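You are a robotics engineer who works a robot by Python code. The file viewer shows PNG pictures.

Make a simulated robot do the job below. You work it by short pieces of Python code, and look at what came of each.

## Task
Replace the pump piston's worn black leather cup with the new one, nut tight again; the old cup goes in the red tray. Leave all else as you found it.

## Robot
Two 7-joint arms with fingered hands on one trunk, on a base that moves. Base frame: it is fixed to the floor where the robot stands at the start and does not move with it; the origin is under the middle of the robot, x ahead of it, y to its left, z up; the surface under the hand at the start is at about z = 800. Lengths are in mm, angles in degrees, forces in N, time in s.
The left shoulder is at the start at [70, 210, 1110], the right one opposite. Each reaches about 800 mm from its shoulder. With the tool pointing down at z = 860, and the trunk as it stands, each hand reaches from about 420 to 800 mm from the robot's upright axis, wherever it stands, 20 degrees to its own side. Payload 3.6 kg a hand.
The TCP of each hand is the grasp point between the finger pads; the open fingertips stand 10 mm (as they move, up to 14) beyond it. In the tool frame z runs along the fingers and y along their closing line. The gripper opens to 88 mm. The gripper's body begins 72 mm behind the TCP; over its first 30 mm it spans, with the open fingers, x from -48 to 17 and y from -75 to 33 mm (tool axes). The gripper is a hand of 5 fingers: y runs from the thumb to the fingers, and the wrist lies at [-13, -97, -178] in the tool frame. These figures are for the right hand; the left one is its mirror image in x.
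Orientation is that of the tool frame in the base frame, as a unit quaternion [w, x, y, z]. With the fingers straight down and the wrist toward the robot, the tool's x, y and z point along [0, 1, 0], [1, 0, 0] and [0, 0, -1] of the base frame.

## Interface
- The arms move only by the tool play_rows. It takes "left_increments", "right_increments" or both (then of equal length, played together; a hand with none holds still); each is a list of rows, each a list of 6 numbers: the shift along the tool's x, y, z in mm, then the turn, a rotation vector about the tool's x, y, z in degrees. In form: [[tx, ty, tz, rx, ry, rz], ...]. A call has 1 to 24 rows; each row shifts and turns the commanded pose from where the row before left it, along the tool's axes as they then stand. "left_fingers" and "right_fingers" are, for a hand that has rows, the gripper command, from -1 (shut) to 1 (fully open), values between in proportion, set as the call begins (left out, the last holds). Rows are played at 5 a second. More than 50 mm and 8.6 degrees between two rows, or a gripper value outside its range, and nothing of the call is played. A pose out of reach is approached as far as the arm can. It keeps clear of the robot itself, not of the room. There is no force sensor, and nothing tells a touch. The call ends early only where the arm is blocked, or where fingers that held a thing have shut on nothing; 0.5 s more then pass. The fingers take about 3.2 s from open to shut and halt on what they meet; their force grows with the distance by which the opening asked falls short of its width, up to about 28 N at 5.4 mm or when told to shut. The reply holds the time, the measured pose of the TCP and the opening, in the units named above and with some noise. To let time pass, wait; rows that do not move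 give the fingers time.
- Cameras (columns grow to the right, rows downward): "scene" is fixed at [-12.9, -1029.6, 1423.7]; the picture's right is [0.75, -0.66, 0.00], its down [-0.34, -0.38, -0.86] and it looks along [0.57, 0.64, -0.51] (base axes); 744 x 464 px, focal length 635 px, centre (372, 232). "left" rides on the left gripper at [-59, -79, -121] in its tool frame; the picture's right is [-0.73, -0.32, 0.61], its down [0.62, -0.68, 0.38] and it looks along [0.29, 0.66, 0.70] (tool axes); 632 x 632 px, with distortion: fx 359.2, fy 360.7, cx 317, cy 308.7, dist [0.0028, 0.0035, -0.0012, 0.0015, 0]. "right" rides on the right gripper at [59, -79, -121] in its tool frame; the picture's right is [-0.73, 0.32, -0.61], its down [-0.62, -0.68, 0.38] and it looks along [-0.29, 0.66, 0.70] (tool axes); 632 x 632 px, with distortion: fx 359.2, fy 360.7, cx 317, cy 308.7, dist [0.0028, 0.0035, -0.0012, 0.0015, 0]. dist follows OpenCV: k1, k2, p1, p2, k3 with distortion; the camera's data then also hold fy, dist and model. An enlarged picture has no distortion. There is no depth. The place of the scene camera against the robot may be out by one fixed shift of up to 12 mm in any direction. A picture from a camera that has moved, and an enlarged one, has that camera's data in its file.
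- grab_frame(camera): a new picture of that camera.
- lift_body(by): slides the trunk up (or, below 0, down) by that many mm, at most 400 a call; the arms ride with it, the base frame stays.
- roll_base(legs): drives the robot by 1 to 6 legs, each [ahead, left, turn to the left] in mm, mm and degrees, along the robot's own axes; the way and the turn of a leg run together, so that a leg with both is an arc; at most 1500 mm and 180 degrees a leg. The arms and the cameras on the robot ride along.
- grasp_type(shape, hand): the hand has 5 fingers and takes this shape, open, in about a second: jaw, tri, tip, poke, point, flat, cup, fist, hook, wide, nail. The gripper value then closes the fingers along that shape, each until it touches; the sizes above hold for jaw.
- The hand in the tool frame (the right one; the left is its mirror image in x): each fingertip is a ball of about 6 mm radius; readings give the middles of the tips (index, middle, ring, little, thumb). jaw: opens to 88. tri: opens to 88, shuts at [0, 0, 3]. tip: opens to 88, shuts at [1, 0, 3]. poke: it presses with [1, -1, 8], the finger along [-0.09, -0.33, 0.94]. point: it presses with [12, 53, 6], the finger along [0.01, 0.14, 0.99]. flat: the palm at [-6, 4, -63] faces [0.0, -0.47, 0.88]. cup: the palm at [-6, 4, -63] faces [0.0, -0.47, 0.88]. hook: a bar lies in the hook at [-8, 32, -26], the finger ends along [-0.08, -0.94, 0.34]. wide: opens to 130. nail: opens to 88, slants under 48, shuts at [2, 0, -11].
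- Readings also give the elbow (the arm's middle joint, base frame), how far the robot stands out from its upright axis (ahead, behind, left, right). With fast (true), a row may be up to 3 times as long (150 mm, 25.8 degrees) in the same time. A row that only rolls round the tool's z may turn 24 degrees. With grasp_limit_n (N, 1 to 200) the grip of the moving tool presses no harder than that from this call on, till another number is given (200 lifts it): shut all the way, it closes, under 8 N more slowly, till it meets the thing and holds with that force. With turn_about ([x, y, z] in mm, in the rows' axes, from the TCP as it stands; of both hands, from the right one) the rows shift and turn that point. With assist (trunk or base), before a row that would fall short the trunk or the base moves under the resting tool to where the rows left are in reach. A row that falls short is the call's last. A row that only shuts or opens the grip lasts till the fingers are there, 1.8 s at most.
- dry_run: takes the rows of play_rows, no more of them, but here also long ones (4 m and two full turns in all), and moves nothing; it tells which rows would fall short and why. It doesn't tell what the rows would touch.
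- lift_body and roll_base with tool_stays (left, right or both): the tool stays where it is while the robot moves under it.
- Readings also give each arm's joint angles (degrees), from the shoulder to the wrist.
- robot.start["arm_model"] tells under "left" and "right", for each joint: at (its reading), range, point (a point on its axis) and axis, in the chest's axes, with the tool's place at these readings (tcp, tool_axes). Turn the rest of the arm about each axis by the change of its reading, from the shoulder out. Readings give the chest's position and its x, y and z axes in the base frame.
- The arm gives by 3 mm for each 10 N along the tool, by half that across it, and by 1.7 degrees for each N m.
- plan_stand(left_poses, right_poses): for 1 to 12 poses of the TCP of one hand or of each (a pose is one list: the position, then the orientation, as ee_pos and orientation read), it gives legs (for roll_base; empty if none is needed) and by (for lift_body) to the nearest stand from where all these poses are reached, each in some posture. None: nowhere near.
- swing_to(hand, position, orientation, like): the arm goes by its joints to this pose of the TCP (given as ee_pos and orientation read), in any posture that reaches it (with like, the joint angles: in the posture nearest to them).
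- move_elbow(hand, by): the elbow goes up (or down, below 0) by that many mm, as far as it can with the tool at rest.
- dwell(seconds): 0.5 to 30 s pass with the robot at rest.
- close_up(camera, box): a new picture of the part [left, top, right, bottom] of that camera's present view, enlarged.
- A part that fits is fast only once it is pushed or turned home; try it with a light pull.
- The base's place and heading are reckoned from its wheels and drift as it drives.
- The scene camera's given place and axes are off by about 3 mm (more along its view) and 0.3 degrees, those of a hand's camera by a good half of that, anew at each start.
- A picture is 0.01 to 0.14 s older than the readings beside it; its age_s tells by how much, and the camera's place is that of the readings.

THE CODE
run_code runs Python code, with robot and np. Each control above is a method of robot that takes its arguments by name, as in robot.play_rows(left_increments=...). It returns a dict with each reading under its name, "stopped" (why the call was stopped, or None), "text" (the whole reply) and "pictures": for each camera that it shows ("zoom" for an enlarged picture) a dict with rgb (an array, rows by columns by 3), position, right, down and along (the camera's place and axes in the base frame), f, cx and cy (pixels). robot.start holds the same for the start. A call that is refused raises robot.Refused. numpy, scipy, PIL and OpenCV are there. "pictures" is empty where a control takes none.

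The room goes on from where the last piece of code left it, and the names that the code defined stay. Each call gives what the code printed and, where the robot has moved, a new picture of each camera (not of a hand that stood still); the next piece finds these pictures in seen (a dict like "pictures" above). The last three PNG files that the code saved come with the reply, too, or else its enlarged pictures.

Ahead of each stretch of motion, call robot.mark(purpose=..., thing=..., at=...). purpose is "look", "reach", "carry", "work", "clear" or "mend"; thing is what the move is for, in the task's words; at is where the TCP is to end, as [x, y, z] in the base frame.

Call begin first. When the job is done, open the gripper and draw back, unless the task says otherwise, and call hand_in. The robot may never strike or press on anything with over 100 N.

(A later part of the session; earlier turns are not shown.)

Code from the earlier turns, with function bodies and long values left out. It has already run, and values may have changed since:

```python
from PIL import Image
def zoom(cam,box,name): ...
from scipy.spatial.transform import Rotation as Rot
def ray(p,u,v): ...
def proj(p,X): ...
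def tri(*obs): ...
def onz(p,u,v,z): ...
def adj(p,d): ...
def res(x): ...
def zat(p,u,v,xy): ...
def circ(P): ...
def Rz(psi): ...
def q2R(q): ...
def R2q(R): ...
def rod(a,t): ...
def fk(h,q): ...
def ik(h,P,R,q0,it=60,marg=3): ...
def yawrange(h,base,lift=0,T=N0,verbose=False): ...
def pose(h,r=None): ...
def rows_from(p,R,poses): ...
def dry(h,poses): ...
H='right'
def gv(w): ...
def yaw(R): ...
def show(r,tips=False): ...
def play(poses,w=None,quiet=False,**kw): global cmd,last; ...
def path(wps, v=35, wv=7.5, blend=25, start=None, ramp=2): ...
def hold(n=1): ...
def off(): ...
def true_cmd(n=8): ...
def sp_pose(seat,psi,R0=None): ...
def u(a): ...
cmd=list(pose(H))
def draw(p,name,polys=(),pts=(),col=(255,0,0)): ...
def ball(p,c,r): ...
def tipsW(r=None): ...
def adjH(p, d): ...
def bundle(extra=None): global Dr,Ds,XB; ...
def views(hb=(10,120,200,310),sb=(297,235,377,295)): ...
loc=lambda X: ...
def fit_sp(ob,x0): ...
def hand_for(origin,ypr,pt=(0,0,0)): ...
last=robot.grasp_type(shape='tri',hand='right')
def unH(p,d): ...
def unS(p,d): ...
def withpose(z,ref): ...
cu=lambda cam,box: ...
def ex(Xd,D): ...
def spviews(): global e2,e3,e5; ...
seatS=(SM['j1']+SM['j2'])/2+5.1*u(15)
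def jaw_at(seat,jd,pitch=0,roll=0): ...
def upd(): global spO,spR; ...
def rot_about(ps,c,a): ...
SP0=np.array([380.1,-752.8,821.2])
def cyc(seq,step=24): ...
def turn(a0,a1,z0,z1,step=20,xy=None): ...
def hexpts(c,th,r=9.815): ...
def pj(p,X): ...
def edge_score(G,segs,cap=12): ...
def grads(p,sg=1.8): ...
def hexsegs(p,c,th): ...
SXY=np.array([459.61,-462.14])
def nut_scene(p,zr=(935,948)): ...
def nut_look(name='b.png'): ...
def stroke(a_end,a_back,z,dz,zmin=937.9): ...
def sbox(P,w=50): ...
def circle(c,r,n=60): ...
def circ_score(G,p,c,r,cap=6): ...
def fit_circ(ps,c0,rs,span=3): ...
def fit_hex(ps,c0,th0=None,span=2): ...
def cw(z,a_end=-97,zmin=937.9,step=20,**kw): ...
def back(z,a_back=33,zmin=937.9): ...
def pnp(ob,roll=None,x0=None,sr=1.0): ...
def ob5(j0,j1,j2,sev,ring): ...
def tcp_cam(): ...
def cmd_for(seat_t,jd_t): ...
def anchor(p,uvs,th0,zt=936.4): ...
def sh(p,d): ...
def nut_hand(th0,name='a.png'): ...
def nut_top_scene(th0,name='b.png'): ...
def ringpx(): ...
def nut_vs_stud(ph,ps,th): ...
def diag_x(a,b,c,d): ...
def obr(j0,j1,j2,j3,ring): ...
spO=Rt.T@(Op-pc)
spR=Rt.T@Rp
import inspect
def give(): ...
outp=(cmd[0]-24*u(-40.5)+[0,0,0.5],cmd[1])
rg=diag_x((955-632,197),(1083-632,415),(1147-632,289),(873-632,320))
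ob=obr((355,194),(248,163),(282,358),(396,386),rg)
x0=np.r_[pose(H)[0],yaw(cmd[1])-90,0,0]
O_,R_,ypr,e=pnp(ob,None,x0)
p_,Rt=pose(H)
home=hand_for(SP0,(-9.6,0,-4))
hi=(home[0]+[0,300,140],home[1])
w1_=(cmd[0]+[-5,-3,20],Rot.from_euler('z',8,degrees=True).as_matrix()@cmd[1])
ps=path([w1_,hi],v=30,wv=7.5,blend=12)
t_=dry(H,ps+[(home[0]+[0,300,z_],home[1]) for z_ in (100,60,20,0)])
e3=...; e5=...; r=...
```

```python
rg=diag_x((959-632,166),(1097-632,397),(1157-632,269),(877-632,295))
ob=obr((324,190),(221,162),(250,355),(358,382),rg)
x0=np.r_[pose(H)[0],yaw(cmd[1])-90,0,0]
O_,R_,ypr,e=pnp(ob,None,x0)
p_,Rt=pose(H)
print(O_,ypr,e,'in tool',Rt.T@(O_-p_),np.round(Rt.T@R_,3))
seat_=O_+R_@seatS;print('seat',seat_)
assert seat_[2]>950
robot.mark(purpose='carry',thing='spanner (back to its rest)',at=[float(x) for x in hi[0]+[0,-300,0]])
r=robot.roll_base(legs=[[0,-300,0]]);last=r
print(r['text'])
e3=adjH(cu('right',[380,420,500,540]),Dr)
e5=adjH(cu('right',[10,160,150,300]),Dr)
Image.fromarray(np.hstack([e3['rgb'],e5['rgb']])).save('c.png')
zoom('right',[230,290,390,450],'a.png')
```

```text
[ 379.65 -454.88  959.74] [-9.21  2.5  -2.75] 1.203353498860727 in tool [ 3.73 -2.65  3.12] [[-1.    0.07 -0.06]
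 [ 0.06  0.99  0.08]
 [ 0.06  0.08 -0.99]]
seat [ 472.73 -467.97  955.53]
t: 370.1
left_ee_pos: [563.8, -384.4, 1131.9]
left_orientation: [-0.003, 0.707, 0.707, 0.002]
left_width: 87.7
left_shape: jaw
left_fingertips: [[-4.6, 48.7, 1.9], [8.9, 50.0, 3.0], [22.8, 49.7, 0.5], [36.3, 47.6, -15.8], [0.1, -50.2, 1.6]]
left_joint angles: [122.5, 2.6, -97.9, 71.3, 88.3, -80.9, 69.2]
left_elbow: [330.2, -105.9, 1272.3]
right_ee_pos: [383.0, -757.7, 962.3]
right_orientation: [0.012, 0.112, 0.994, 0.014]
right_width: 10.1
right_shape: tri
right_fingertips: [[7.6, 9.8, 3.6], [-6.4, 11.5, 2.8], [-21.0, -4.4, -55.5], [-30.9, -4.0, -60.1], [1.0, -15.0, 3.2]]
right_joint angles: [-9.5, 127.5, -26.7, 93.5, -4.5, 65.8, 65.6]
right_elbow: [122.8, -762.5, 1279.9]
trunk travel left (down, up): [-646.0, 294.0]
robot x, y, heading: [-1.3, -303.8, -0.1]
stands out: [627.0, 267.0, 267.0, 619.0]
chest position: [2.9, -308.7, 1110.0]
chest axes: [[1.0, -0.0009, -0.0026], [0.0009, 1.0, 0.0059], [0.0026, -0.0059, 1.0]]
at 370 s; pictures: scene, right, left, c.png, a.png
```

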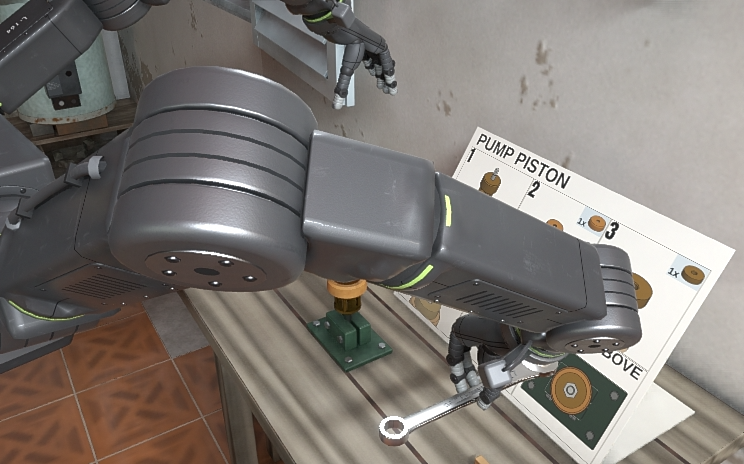

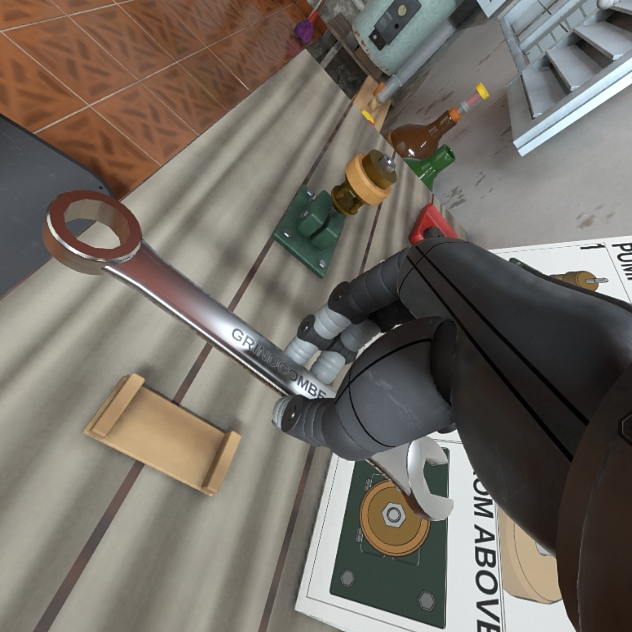

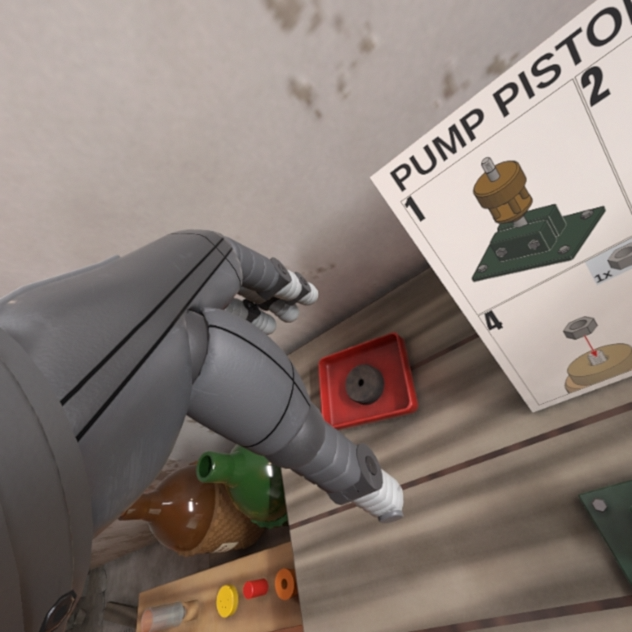

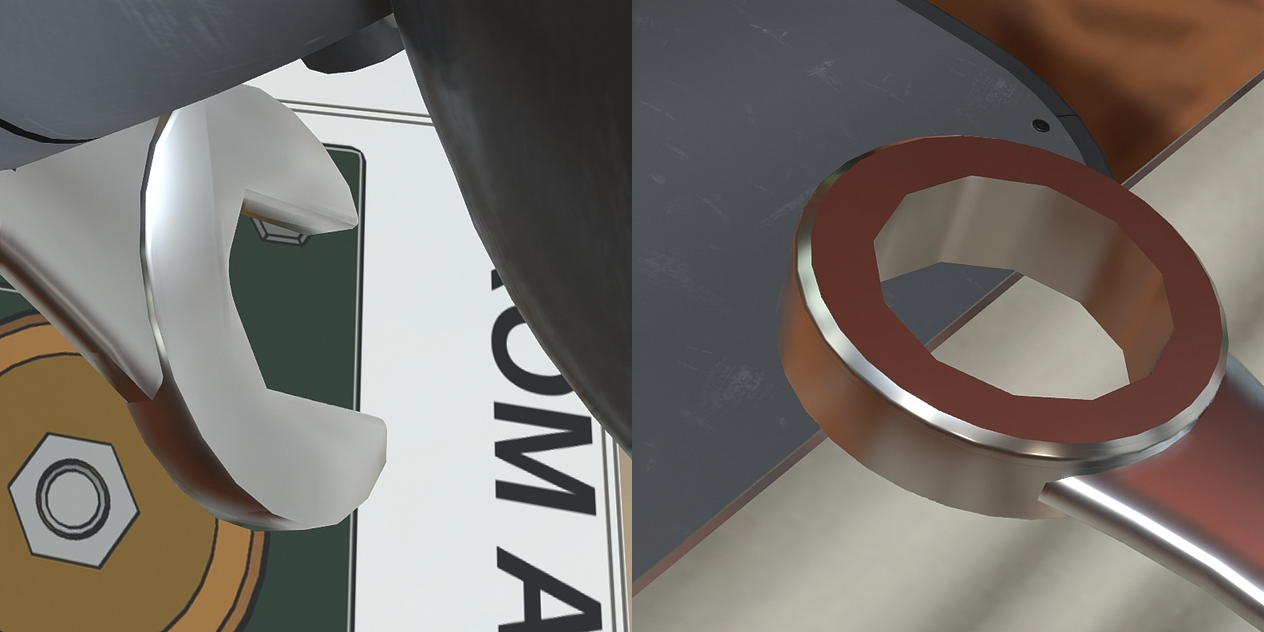

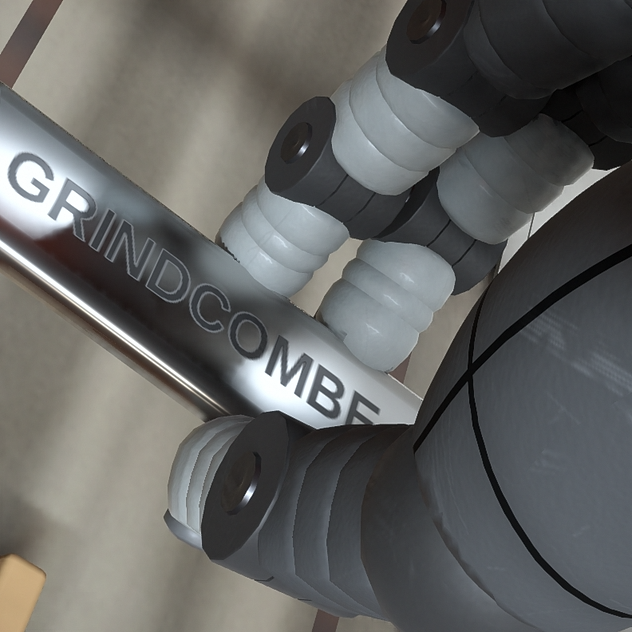

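```python
cmd=[cmd[0]+[-0.8,-304.0,0],Rot.from_euler('z',-0.1,degrees=True).as_matrix()@cmd[1]]
print(cmd[0],pose(H)[0])
rg=diag_x((972-632,175),(1095-632,400),(1162-632,273),(885-632,301))
ob=obr((355,221),(245,189),(266,388),(384,420),rg)
x0=np.r_[pose(H)[0],yaw(cmd[1])-90,0,0]
O_,R_,ypr,e=pnp(ob,None,x0)
p_,Rt=pose(H)
print(O_,ypr,e,'in tool',Rt.T@(O_-p_),np.round(Rt.T@R_,3))
rs=adjH(zoom('right',[70,345,260,535],'a.png'),Dr)
print(rs['position'],e3['position'],e5['position'])
print(pj(rs,np.array([[424,-759.5,818],[341,-745.5,818.]])))
pv=adjH(zoom('right',[340,130,420,210],'b.png'),Dr)
print(pj(pv,np.array([[*SXY,938.]])))
```

```text
[ 383.79 -756.59  961.88] [ 383.  -757.7  962.3]
[ 378.15 -759.41  959.51] [-10.85   0.62  -0.17] 1.111194742328292 in tool [ 4.41 -2.83  2.62] [[-1.    0.04 -0.03]
 [ 0.03  1.    0.03]
 [ 0.03  0.03 -1.  ]]
[ 304.92 -825.05 1079.35] [ 304.92 -825.05 1079.35] [ 304.92 -825.05 1079.35]
[[532.59 360.52]
 [189.24 168.94]]
[[405.42 214.39]]
at 370 s; pictures: a.png, b.png
```

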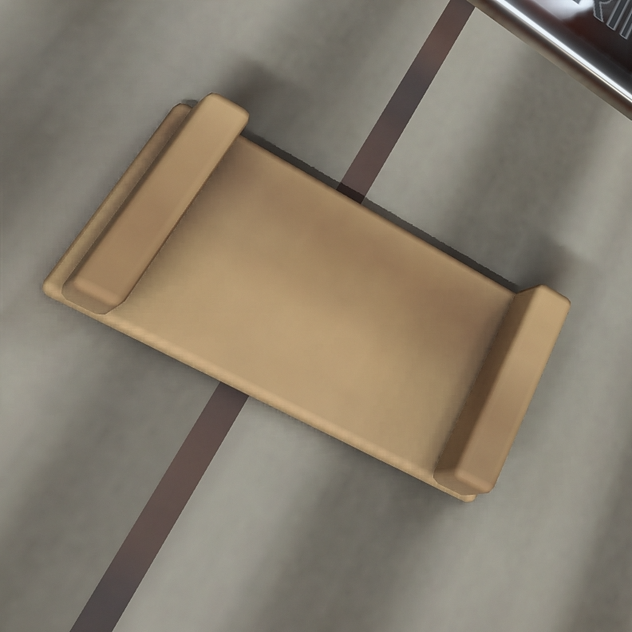

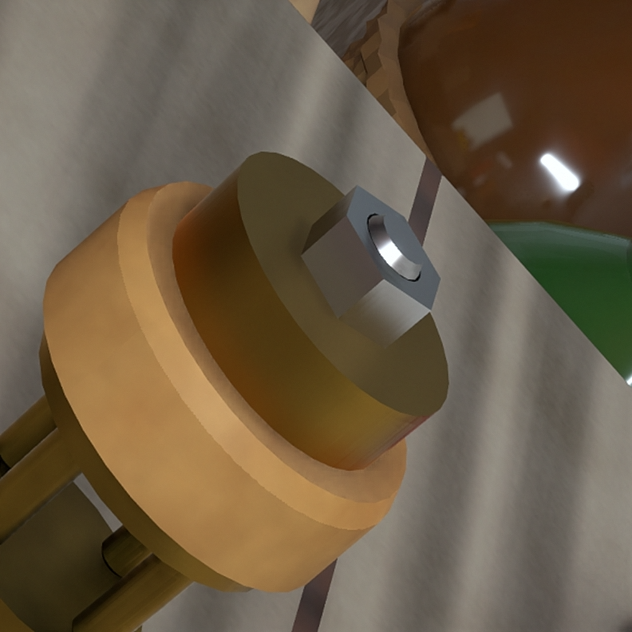

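```python
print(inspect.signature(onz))
cL=diag_x((211,93),(122,304),(249,113),(75,283));cR=diag_x((538,285),(492,491),(571,301),(456,473))
for z_ in (816,818,820):
    A_=onz(rs,*cL,z_);B_=onz(rs,*cR,z_);print(A_,B_,np.linalg.norm(A_-B_),np.degrees(np.arctan2(*(B_-A_)[[1,0]])))
print([np.round(onz(rs,*c_,818),1) for c_ in [(211,93),(122,304),(249,113),(75,283),(538,285),(492,491),(571,301),(456,473)]])
print(onz(pv,403,243,938))
```

```text
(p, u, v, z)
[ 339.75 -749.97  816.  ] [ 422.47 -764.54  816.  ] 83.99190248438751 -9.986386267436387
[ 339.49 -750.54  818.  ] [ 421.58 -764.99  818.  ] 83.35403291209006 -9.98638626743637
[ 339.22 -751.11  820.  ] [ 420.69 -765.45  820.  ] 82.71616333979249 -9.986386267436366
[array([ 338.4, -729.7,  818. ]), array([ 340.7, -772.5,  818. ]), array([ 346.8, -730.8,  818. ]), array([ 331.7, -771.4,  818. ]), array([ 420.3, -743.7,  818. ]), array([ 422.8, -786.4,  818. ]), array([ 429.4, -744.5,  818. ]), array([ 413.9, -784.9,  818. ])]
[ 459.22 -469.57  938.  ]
at 370 s; pictures: none, as the robot has not moved
```

```python
Op,Rp=O_,R_;upd()
tgtO=np.array([378.1,-758.1,820.9])
Q=Rot.from_euler('z',1.0,degrees=True).as_matrix()
lo=(tgtO+Q@(cmd[0]-Op),Q@cmd[1])
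ps=path([(lo[0]+[0,0,7],lo[1])],v=32,ramp=2)+[(lo[0]+[0,0,z_],lo[1]) for z_ in (2.5,0)]
t_=dry(H,ps);print(t_)
assert t_.startswith('every')
robot.mark(purpose='carry',thing='spanner (onto its rest)',at=[float(x) for x in lo[0]])
r=play(ps)
e3=adjH(cu('right',[380,420,500,540]),Dr)
e5=adjH(cu('right',[10,160,150,300]),Dr)
Image.fromarray(np.hstack([e3['rgb'],e5['rgb']])).save('c.png')
rs=adjH(zoom('right',[130,250,450,570],'a.png'),Dr)
give()
```

```text
every row is in reach
right fingertips at the last pose, as now bent (base frame): [[378.0, -742.0, 820.0], [393.0, -744.0, 821.0], [402.0, -763.0, 879.0], [412.0, -765.0, 884.0], [380.0, -768.0, 820.0]]
t 372.6 stop None pos [ 382.3 -752.5  823.1] yaw 78.20 tilt [1.42 1.47] w 10.2 | err [-1.4   2.68 -0.17] chestz 1109.9
give tool [1.93 2.33 0.2 ] rot tool [-0.01  0.2  -0.18]
at 373 s; pictures: scene, right, c.png, a.png
```

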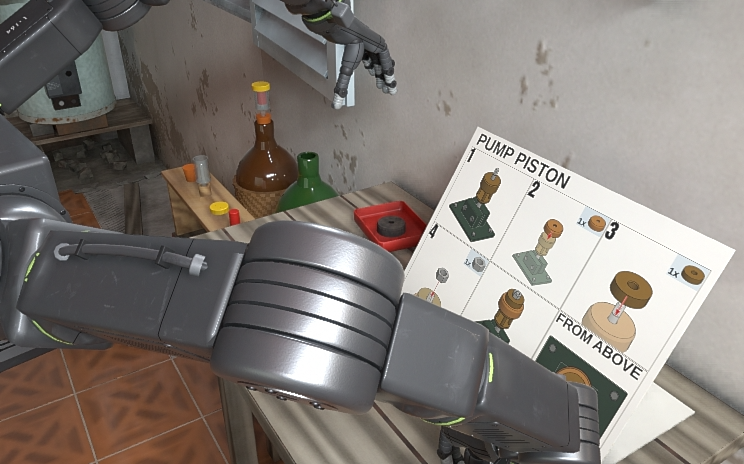

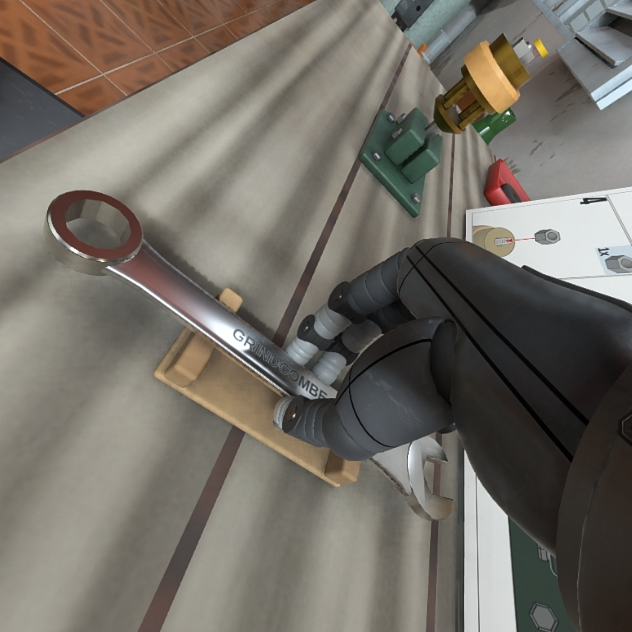

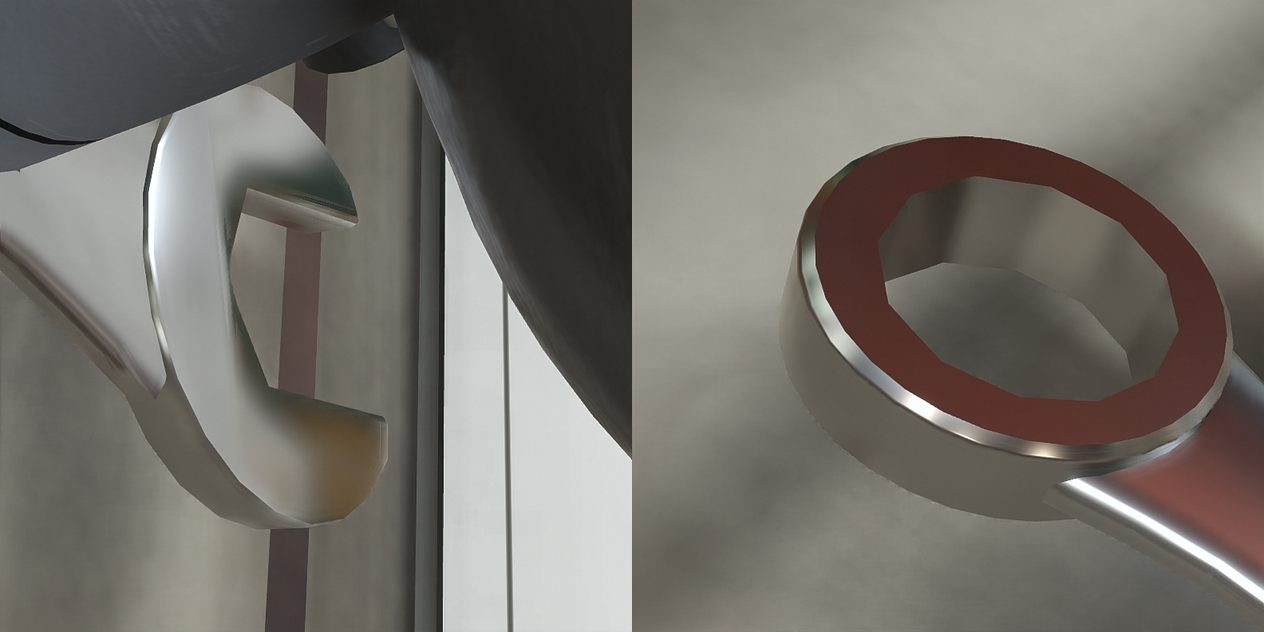

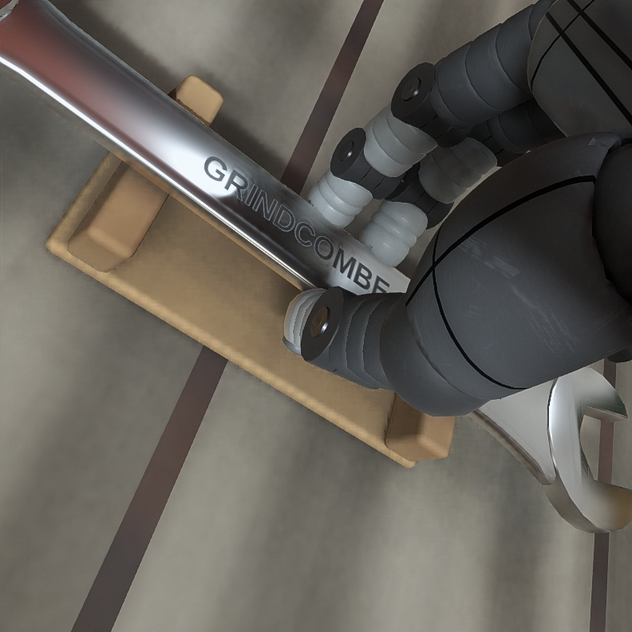

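```python
rg=diag_x((975-632,176),(1099-632,401),(1166-632,275),(888-632,303))
ob=obr((356,219),(247,187),(269,386),(385,419),rg)
x0=np.r_[pose(H)[0],yaw(cmd[1])-90,0,0]
O_,R_,ypr,e=pnp(ob,None,x0);print(O_,ypr,e)
for z_ in (814,816,818,820):
    P_=[onz(rs,*c_,z_) for c_ in [(191,72),(224,95),(126,258),(83,234),(416,441),(447,457)]]
    print(z_,np.round(P_,1).tolist(),np.linalg.norm(P_[0]-P_[3]),np.linalg.norm(P_[1]-P_[2]),np.linalg.norm(P_[3]-P_[4]),np.linalg.norm(P_[2]-P_[5]))
zoom('right',[160,280,260,380],'a.png')
```

```text
[ 379.37 -755.69  822.36] [-9.74  0.82 -0.5 ] 0.8418900058996436
814 [[340.8, -724.3, 814.0], [349.8, -725.3, 814.0], [342.5, -769.8, 814.0], [333.5, -768.9, 814.0], [418.3, -782.2, 814.0], [428.0, -783.1, 814.0]] 45.17201285078683 45.16189912742833 85.79895538038245 86.54290139731269
816 [[340.2, -725.8, 816.0], [349.1, -726.8, 816.0], [342.0, -770.7, 816.0], [333.1, -769.7, 816.0], [416.6, -782.8, 816.0], [426.2, -783.7, 816.0]] 44.468687688309465 44.45873143493482 84.46307149066925 85.19543431880162
818 [[339.7, -727.3, 818.0], [348.5, -728.3, 818.0], [341.4, -771.5, 818.0], [332.7, -770.5, 818.0], [414.8, -783.5, 818.0], [424.3, -784.3, 818.0]] 43.76536252583234 43.75556374244122 83.1271876009561 83.84796724029054
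820 [[339.2, -728.9, 820.0], [347.8, -729.8, 820.0], [340.9, -772.3, 820.0], [332.3, -771.4, 820.0], [413.1, -784.1, 820.0], [422.4, -784.9, 820.0]] 43.06203736335509 43.052396049947596 81.79130371124296 82.50050016177948
at 373 s; pictures: a.png
```

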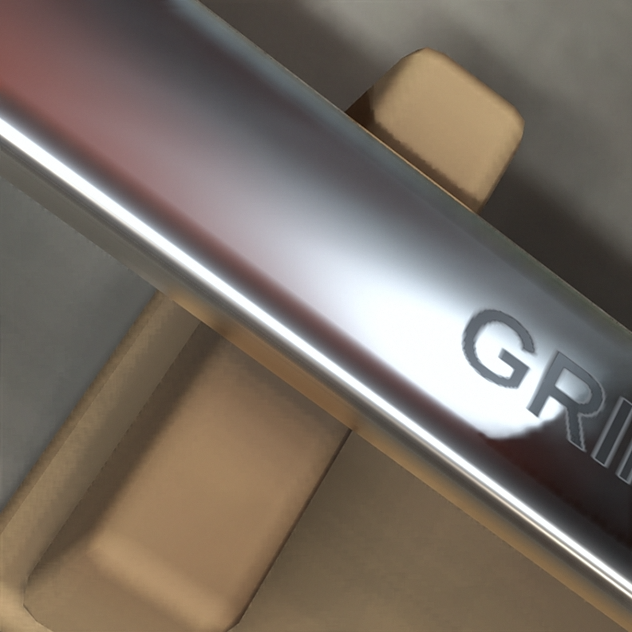

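```python
dn=(cmd[0]+[0,-0.5,-1.4],cmd[1])
robot.mark(purpose='carry',thing='spanner (onto its rest)',at=[float(x) for x in dn[0]])
play([dn])
upP=(dn[0]+[-15,25,170],dn[1])
ps=hold(2)+path([(dn[0]+[0,0,45],dn[1]),upP],v=38,blend=15,ramp=2)
t_=dry(H,ps);print(t_[:200]);assert t_.startswith('every')
robot.mark(purpose='clear',thing='spanner',at=[float(x) for x in upP[0]])
r=play(ps,w=36)
print(r['text'])
zoom('right',[20,330,320,630],'a.png')
```

```text
t 373.0 stop None pos [ 382.2 -753.   822.7] yaw 78.31 tilt [1.42 1.47] w 10.2 | err [-1.5   2.68  0.83] chestz 1109.9
every row is in reach
right fingertips at the last pose, as now bent (base frame): [[363.0, -721.0, 988.0], [379.0, -723.0, 989.0], [387.0, -742.0, 1047.0], [397.0, -744.0, 1052.0], [366.0, -747.0, 98
t 376.3 stop None pos [ 367.7 -730.3  992.3] yaw 78.31 tilt [1.53 1.45] w 36.9 | err [-1.    0.38  0.43] chestz 1110.3
t: 376.3
left_ee_pos: [563.8, -381.7, 1132.6]
left_orientation: [-0.002, 0.707, 0.707, 0.0]
left_width: 87.7
left_shape: jaw
left_fingertips: [[-4.6, 48.7, 1.9], [8.9, 50.0, 3.0], [22.8, 49.7, 0.5], [36.3, 47.6, -15.8], [0.1, -50.2, 1.6]]
left_joint angles: [122.4, 2.1, -97.9, 70.8, 88.3, -80.9, 69.2]
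left_elbow: [334.3, -108.4, 1271.0]
right_ee_pos: [367.7, -730.3, 992.3]
right_orientation: [0.012, 0.102, 0.995, 0.014]
right_width: 36.9
right_shape: tri
right_fingertips: [[8.6, 23.5, 3.7], [-7.9, 24.0, 2.6], [-21.1, -5.8, -46.3], [-30.8, -6.1, -51.2], [-0.1, -25.0, 2.0]]
right_joint angles: [-2.9, 132.1, -29.6, 99.9, -3.4, 66.1, 67.0]
right_elbow: [107.4, -749.8, 1305.2]
right joints allow a turn about the tool's z of: [70.0, -20.0]
trunk travel left (down, up): [-646.0, 294.0]
robot x, y, heading: [2.7, -302.3, -0.3]
stands out: [627.0, 267.0, 267.0, 592.0]
chest position: [2.1, -304.7, 1110.3]
chest axes: [[1.0, -0.0012, -0.0023], [0.0012, 1.0, 0.0018], [0.0023, -0.0018, 1.0]]
at 376 s; pictures: scene, right, a.png
```

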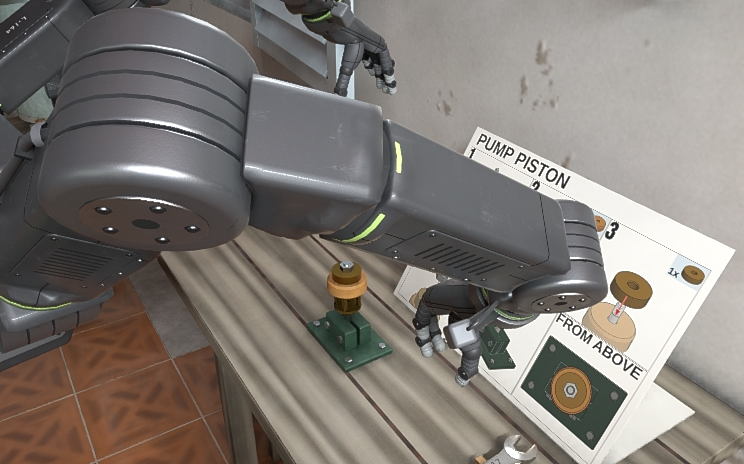

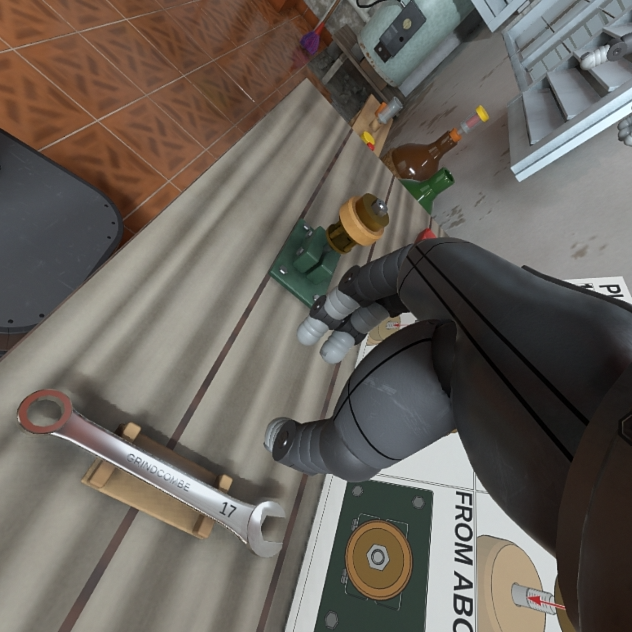

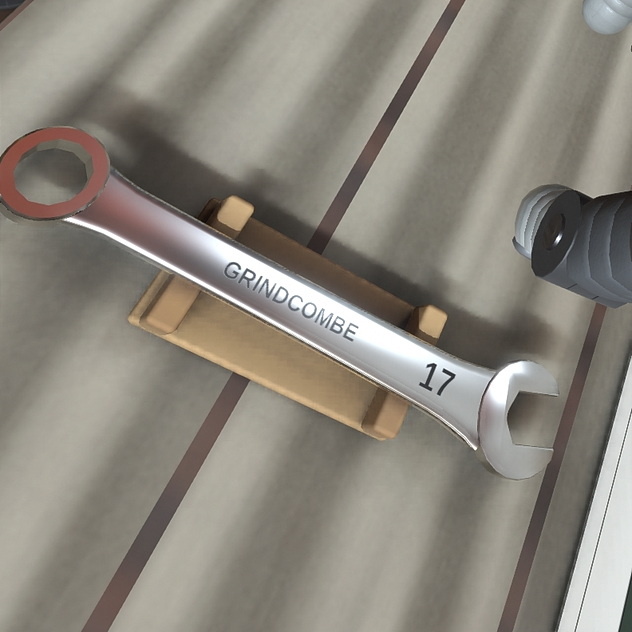

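```python
print(nut_top_scene(-40,'n.png'))
s0=robot.start['pictures']['scene']['rgb'];s1_=robot.grab_frame(camera='scene')['pictures']['scene']['rgb']
def crop(im): return np.array(Image.fromarray(im[225:464,280:580]).resize((750,598),Image.LANCZOS))
pa=cu('scene',[267,245,427,345])['rgb'];pb=cu('left',[300,315,440,455])['rgb']
Image.fromarray(np.hstack([crop(s0),crop(s1_)])).save('a.png')
Image.fromarray(pa).save('b.png');Image.fromarray(pb).save('c.png')
```

```text
(np.float64(936.4326367504489), np.float64(-40.471075227347306), np.float64(0.13942010257823223), np.float64(0.9581867362749543))
at 376 s; pictures: a.png, b.png, c.png
```

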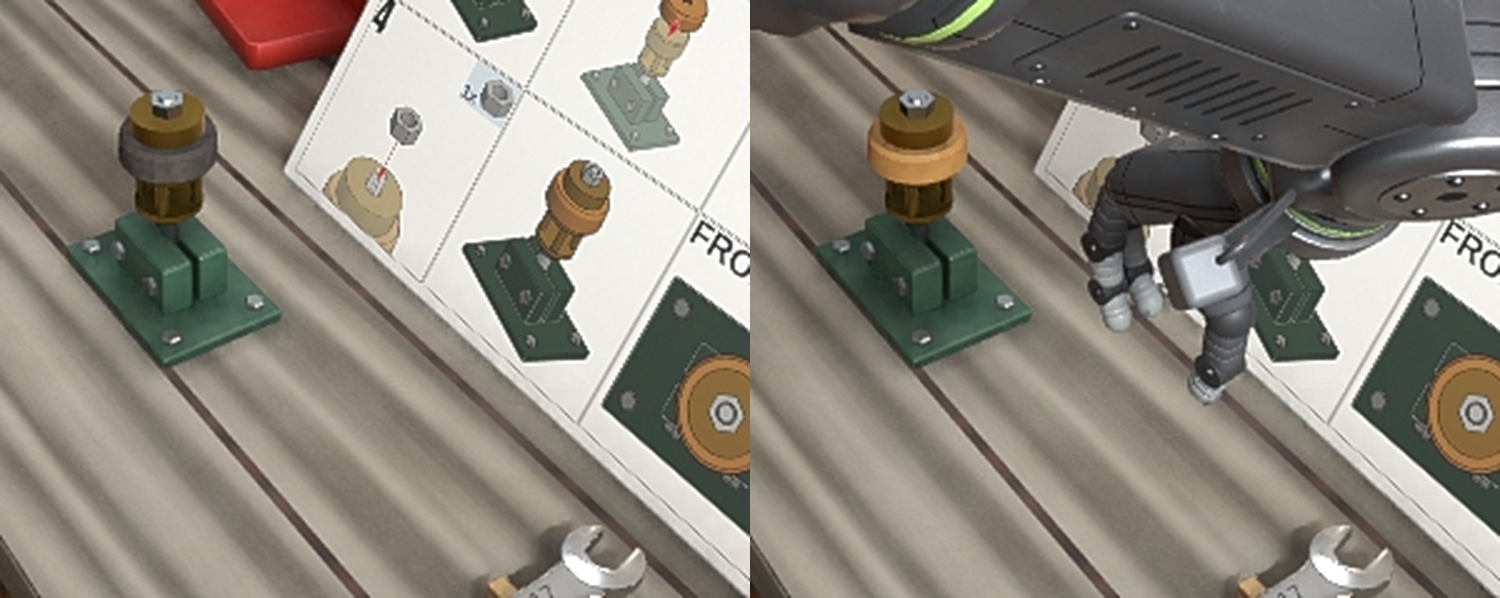

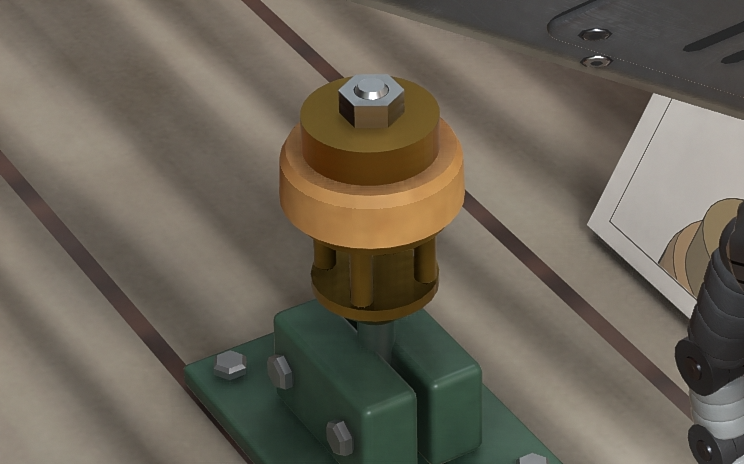

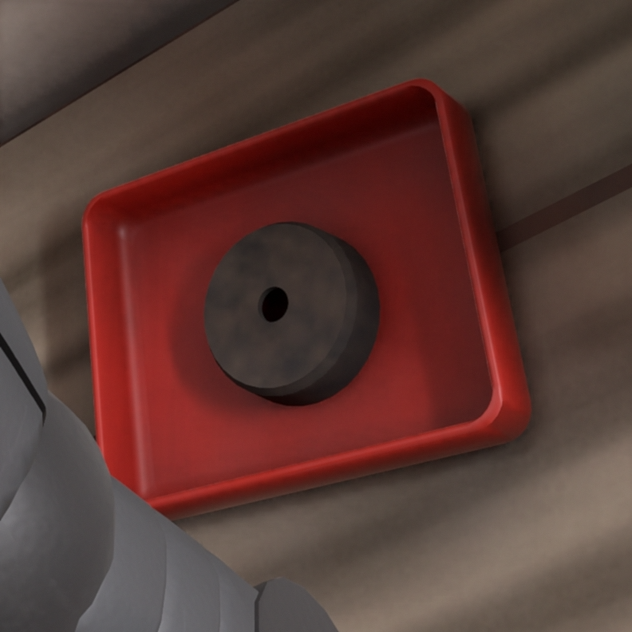

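Request:
hand_in()

```text
Handed in.
```

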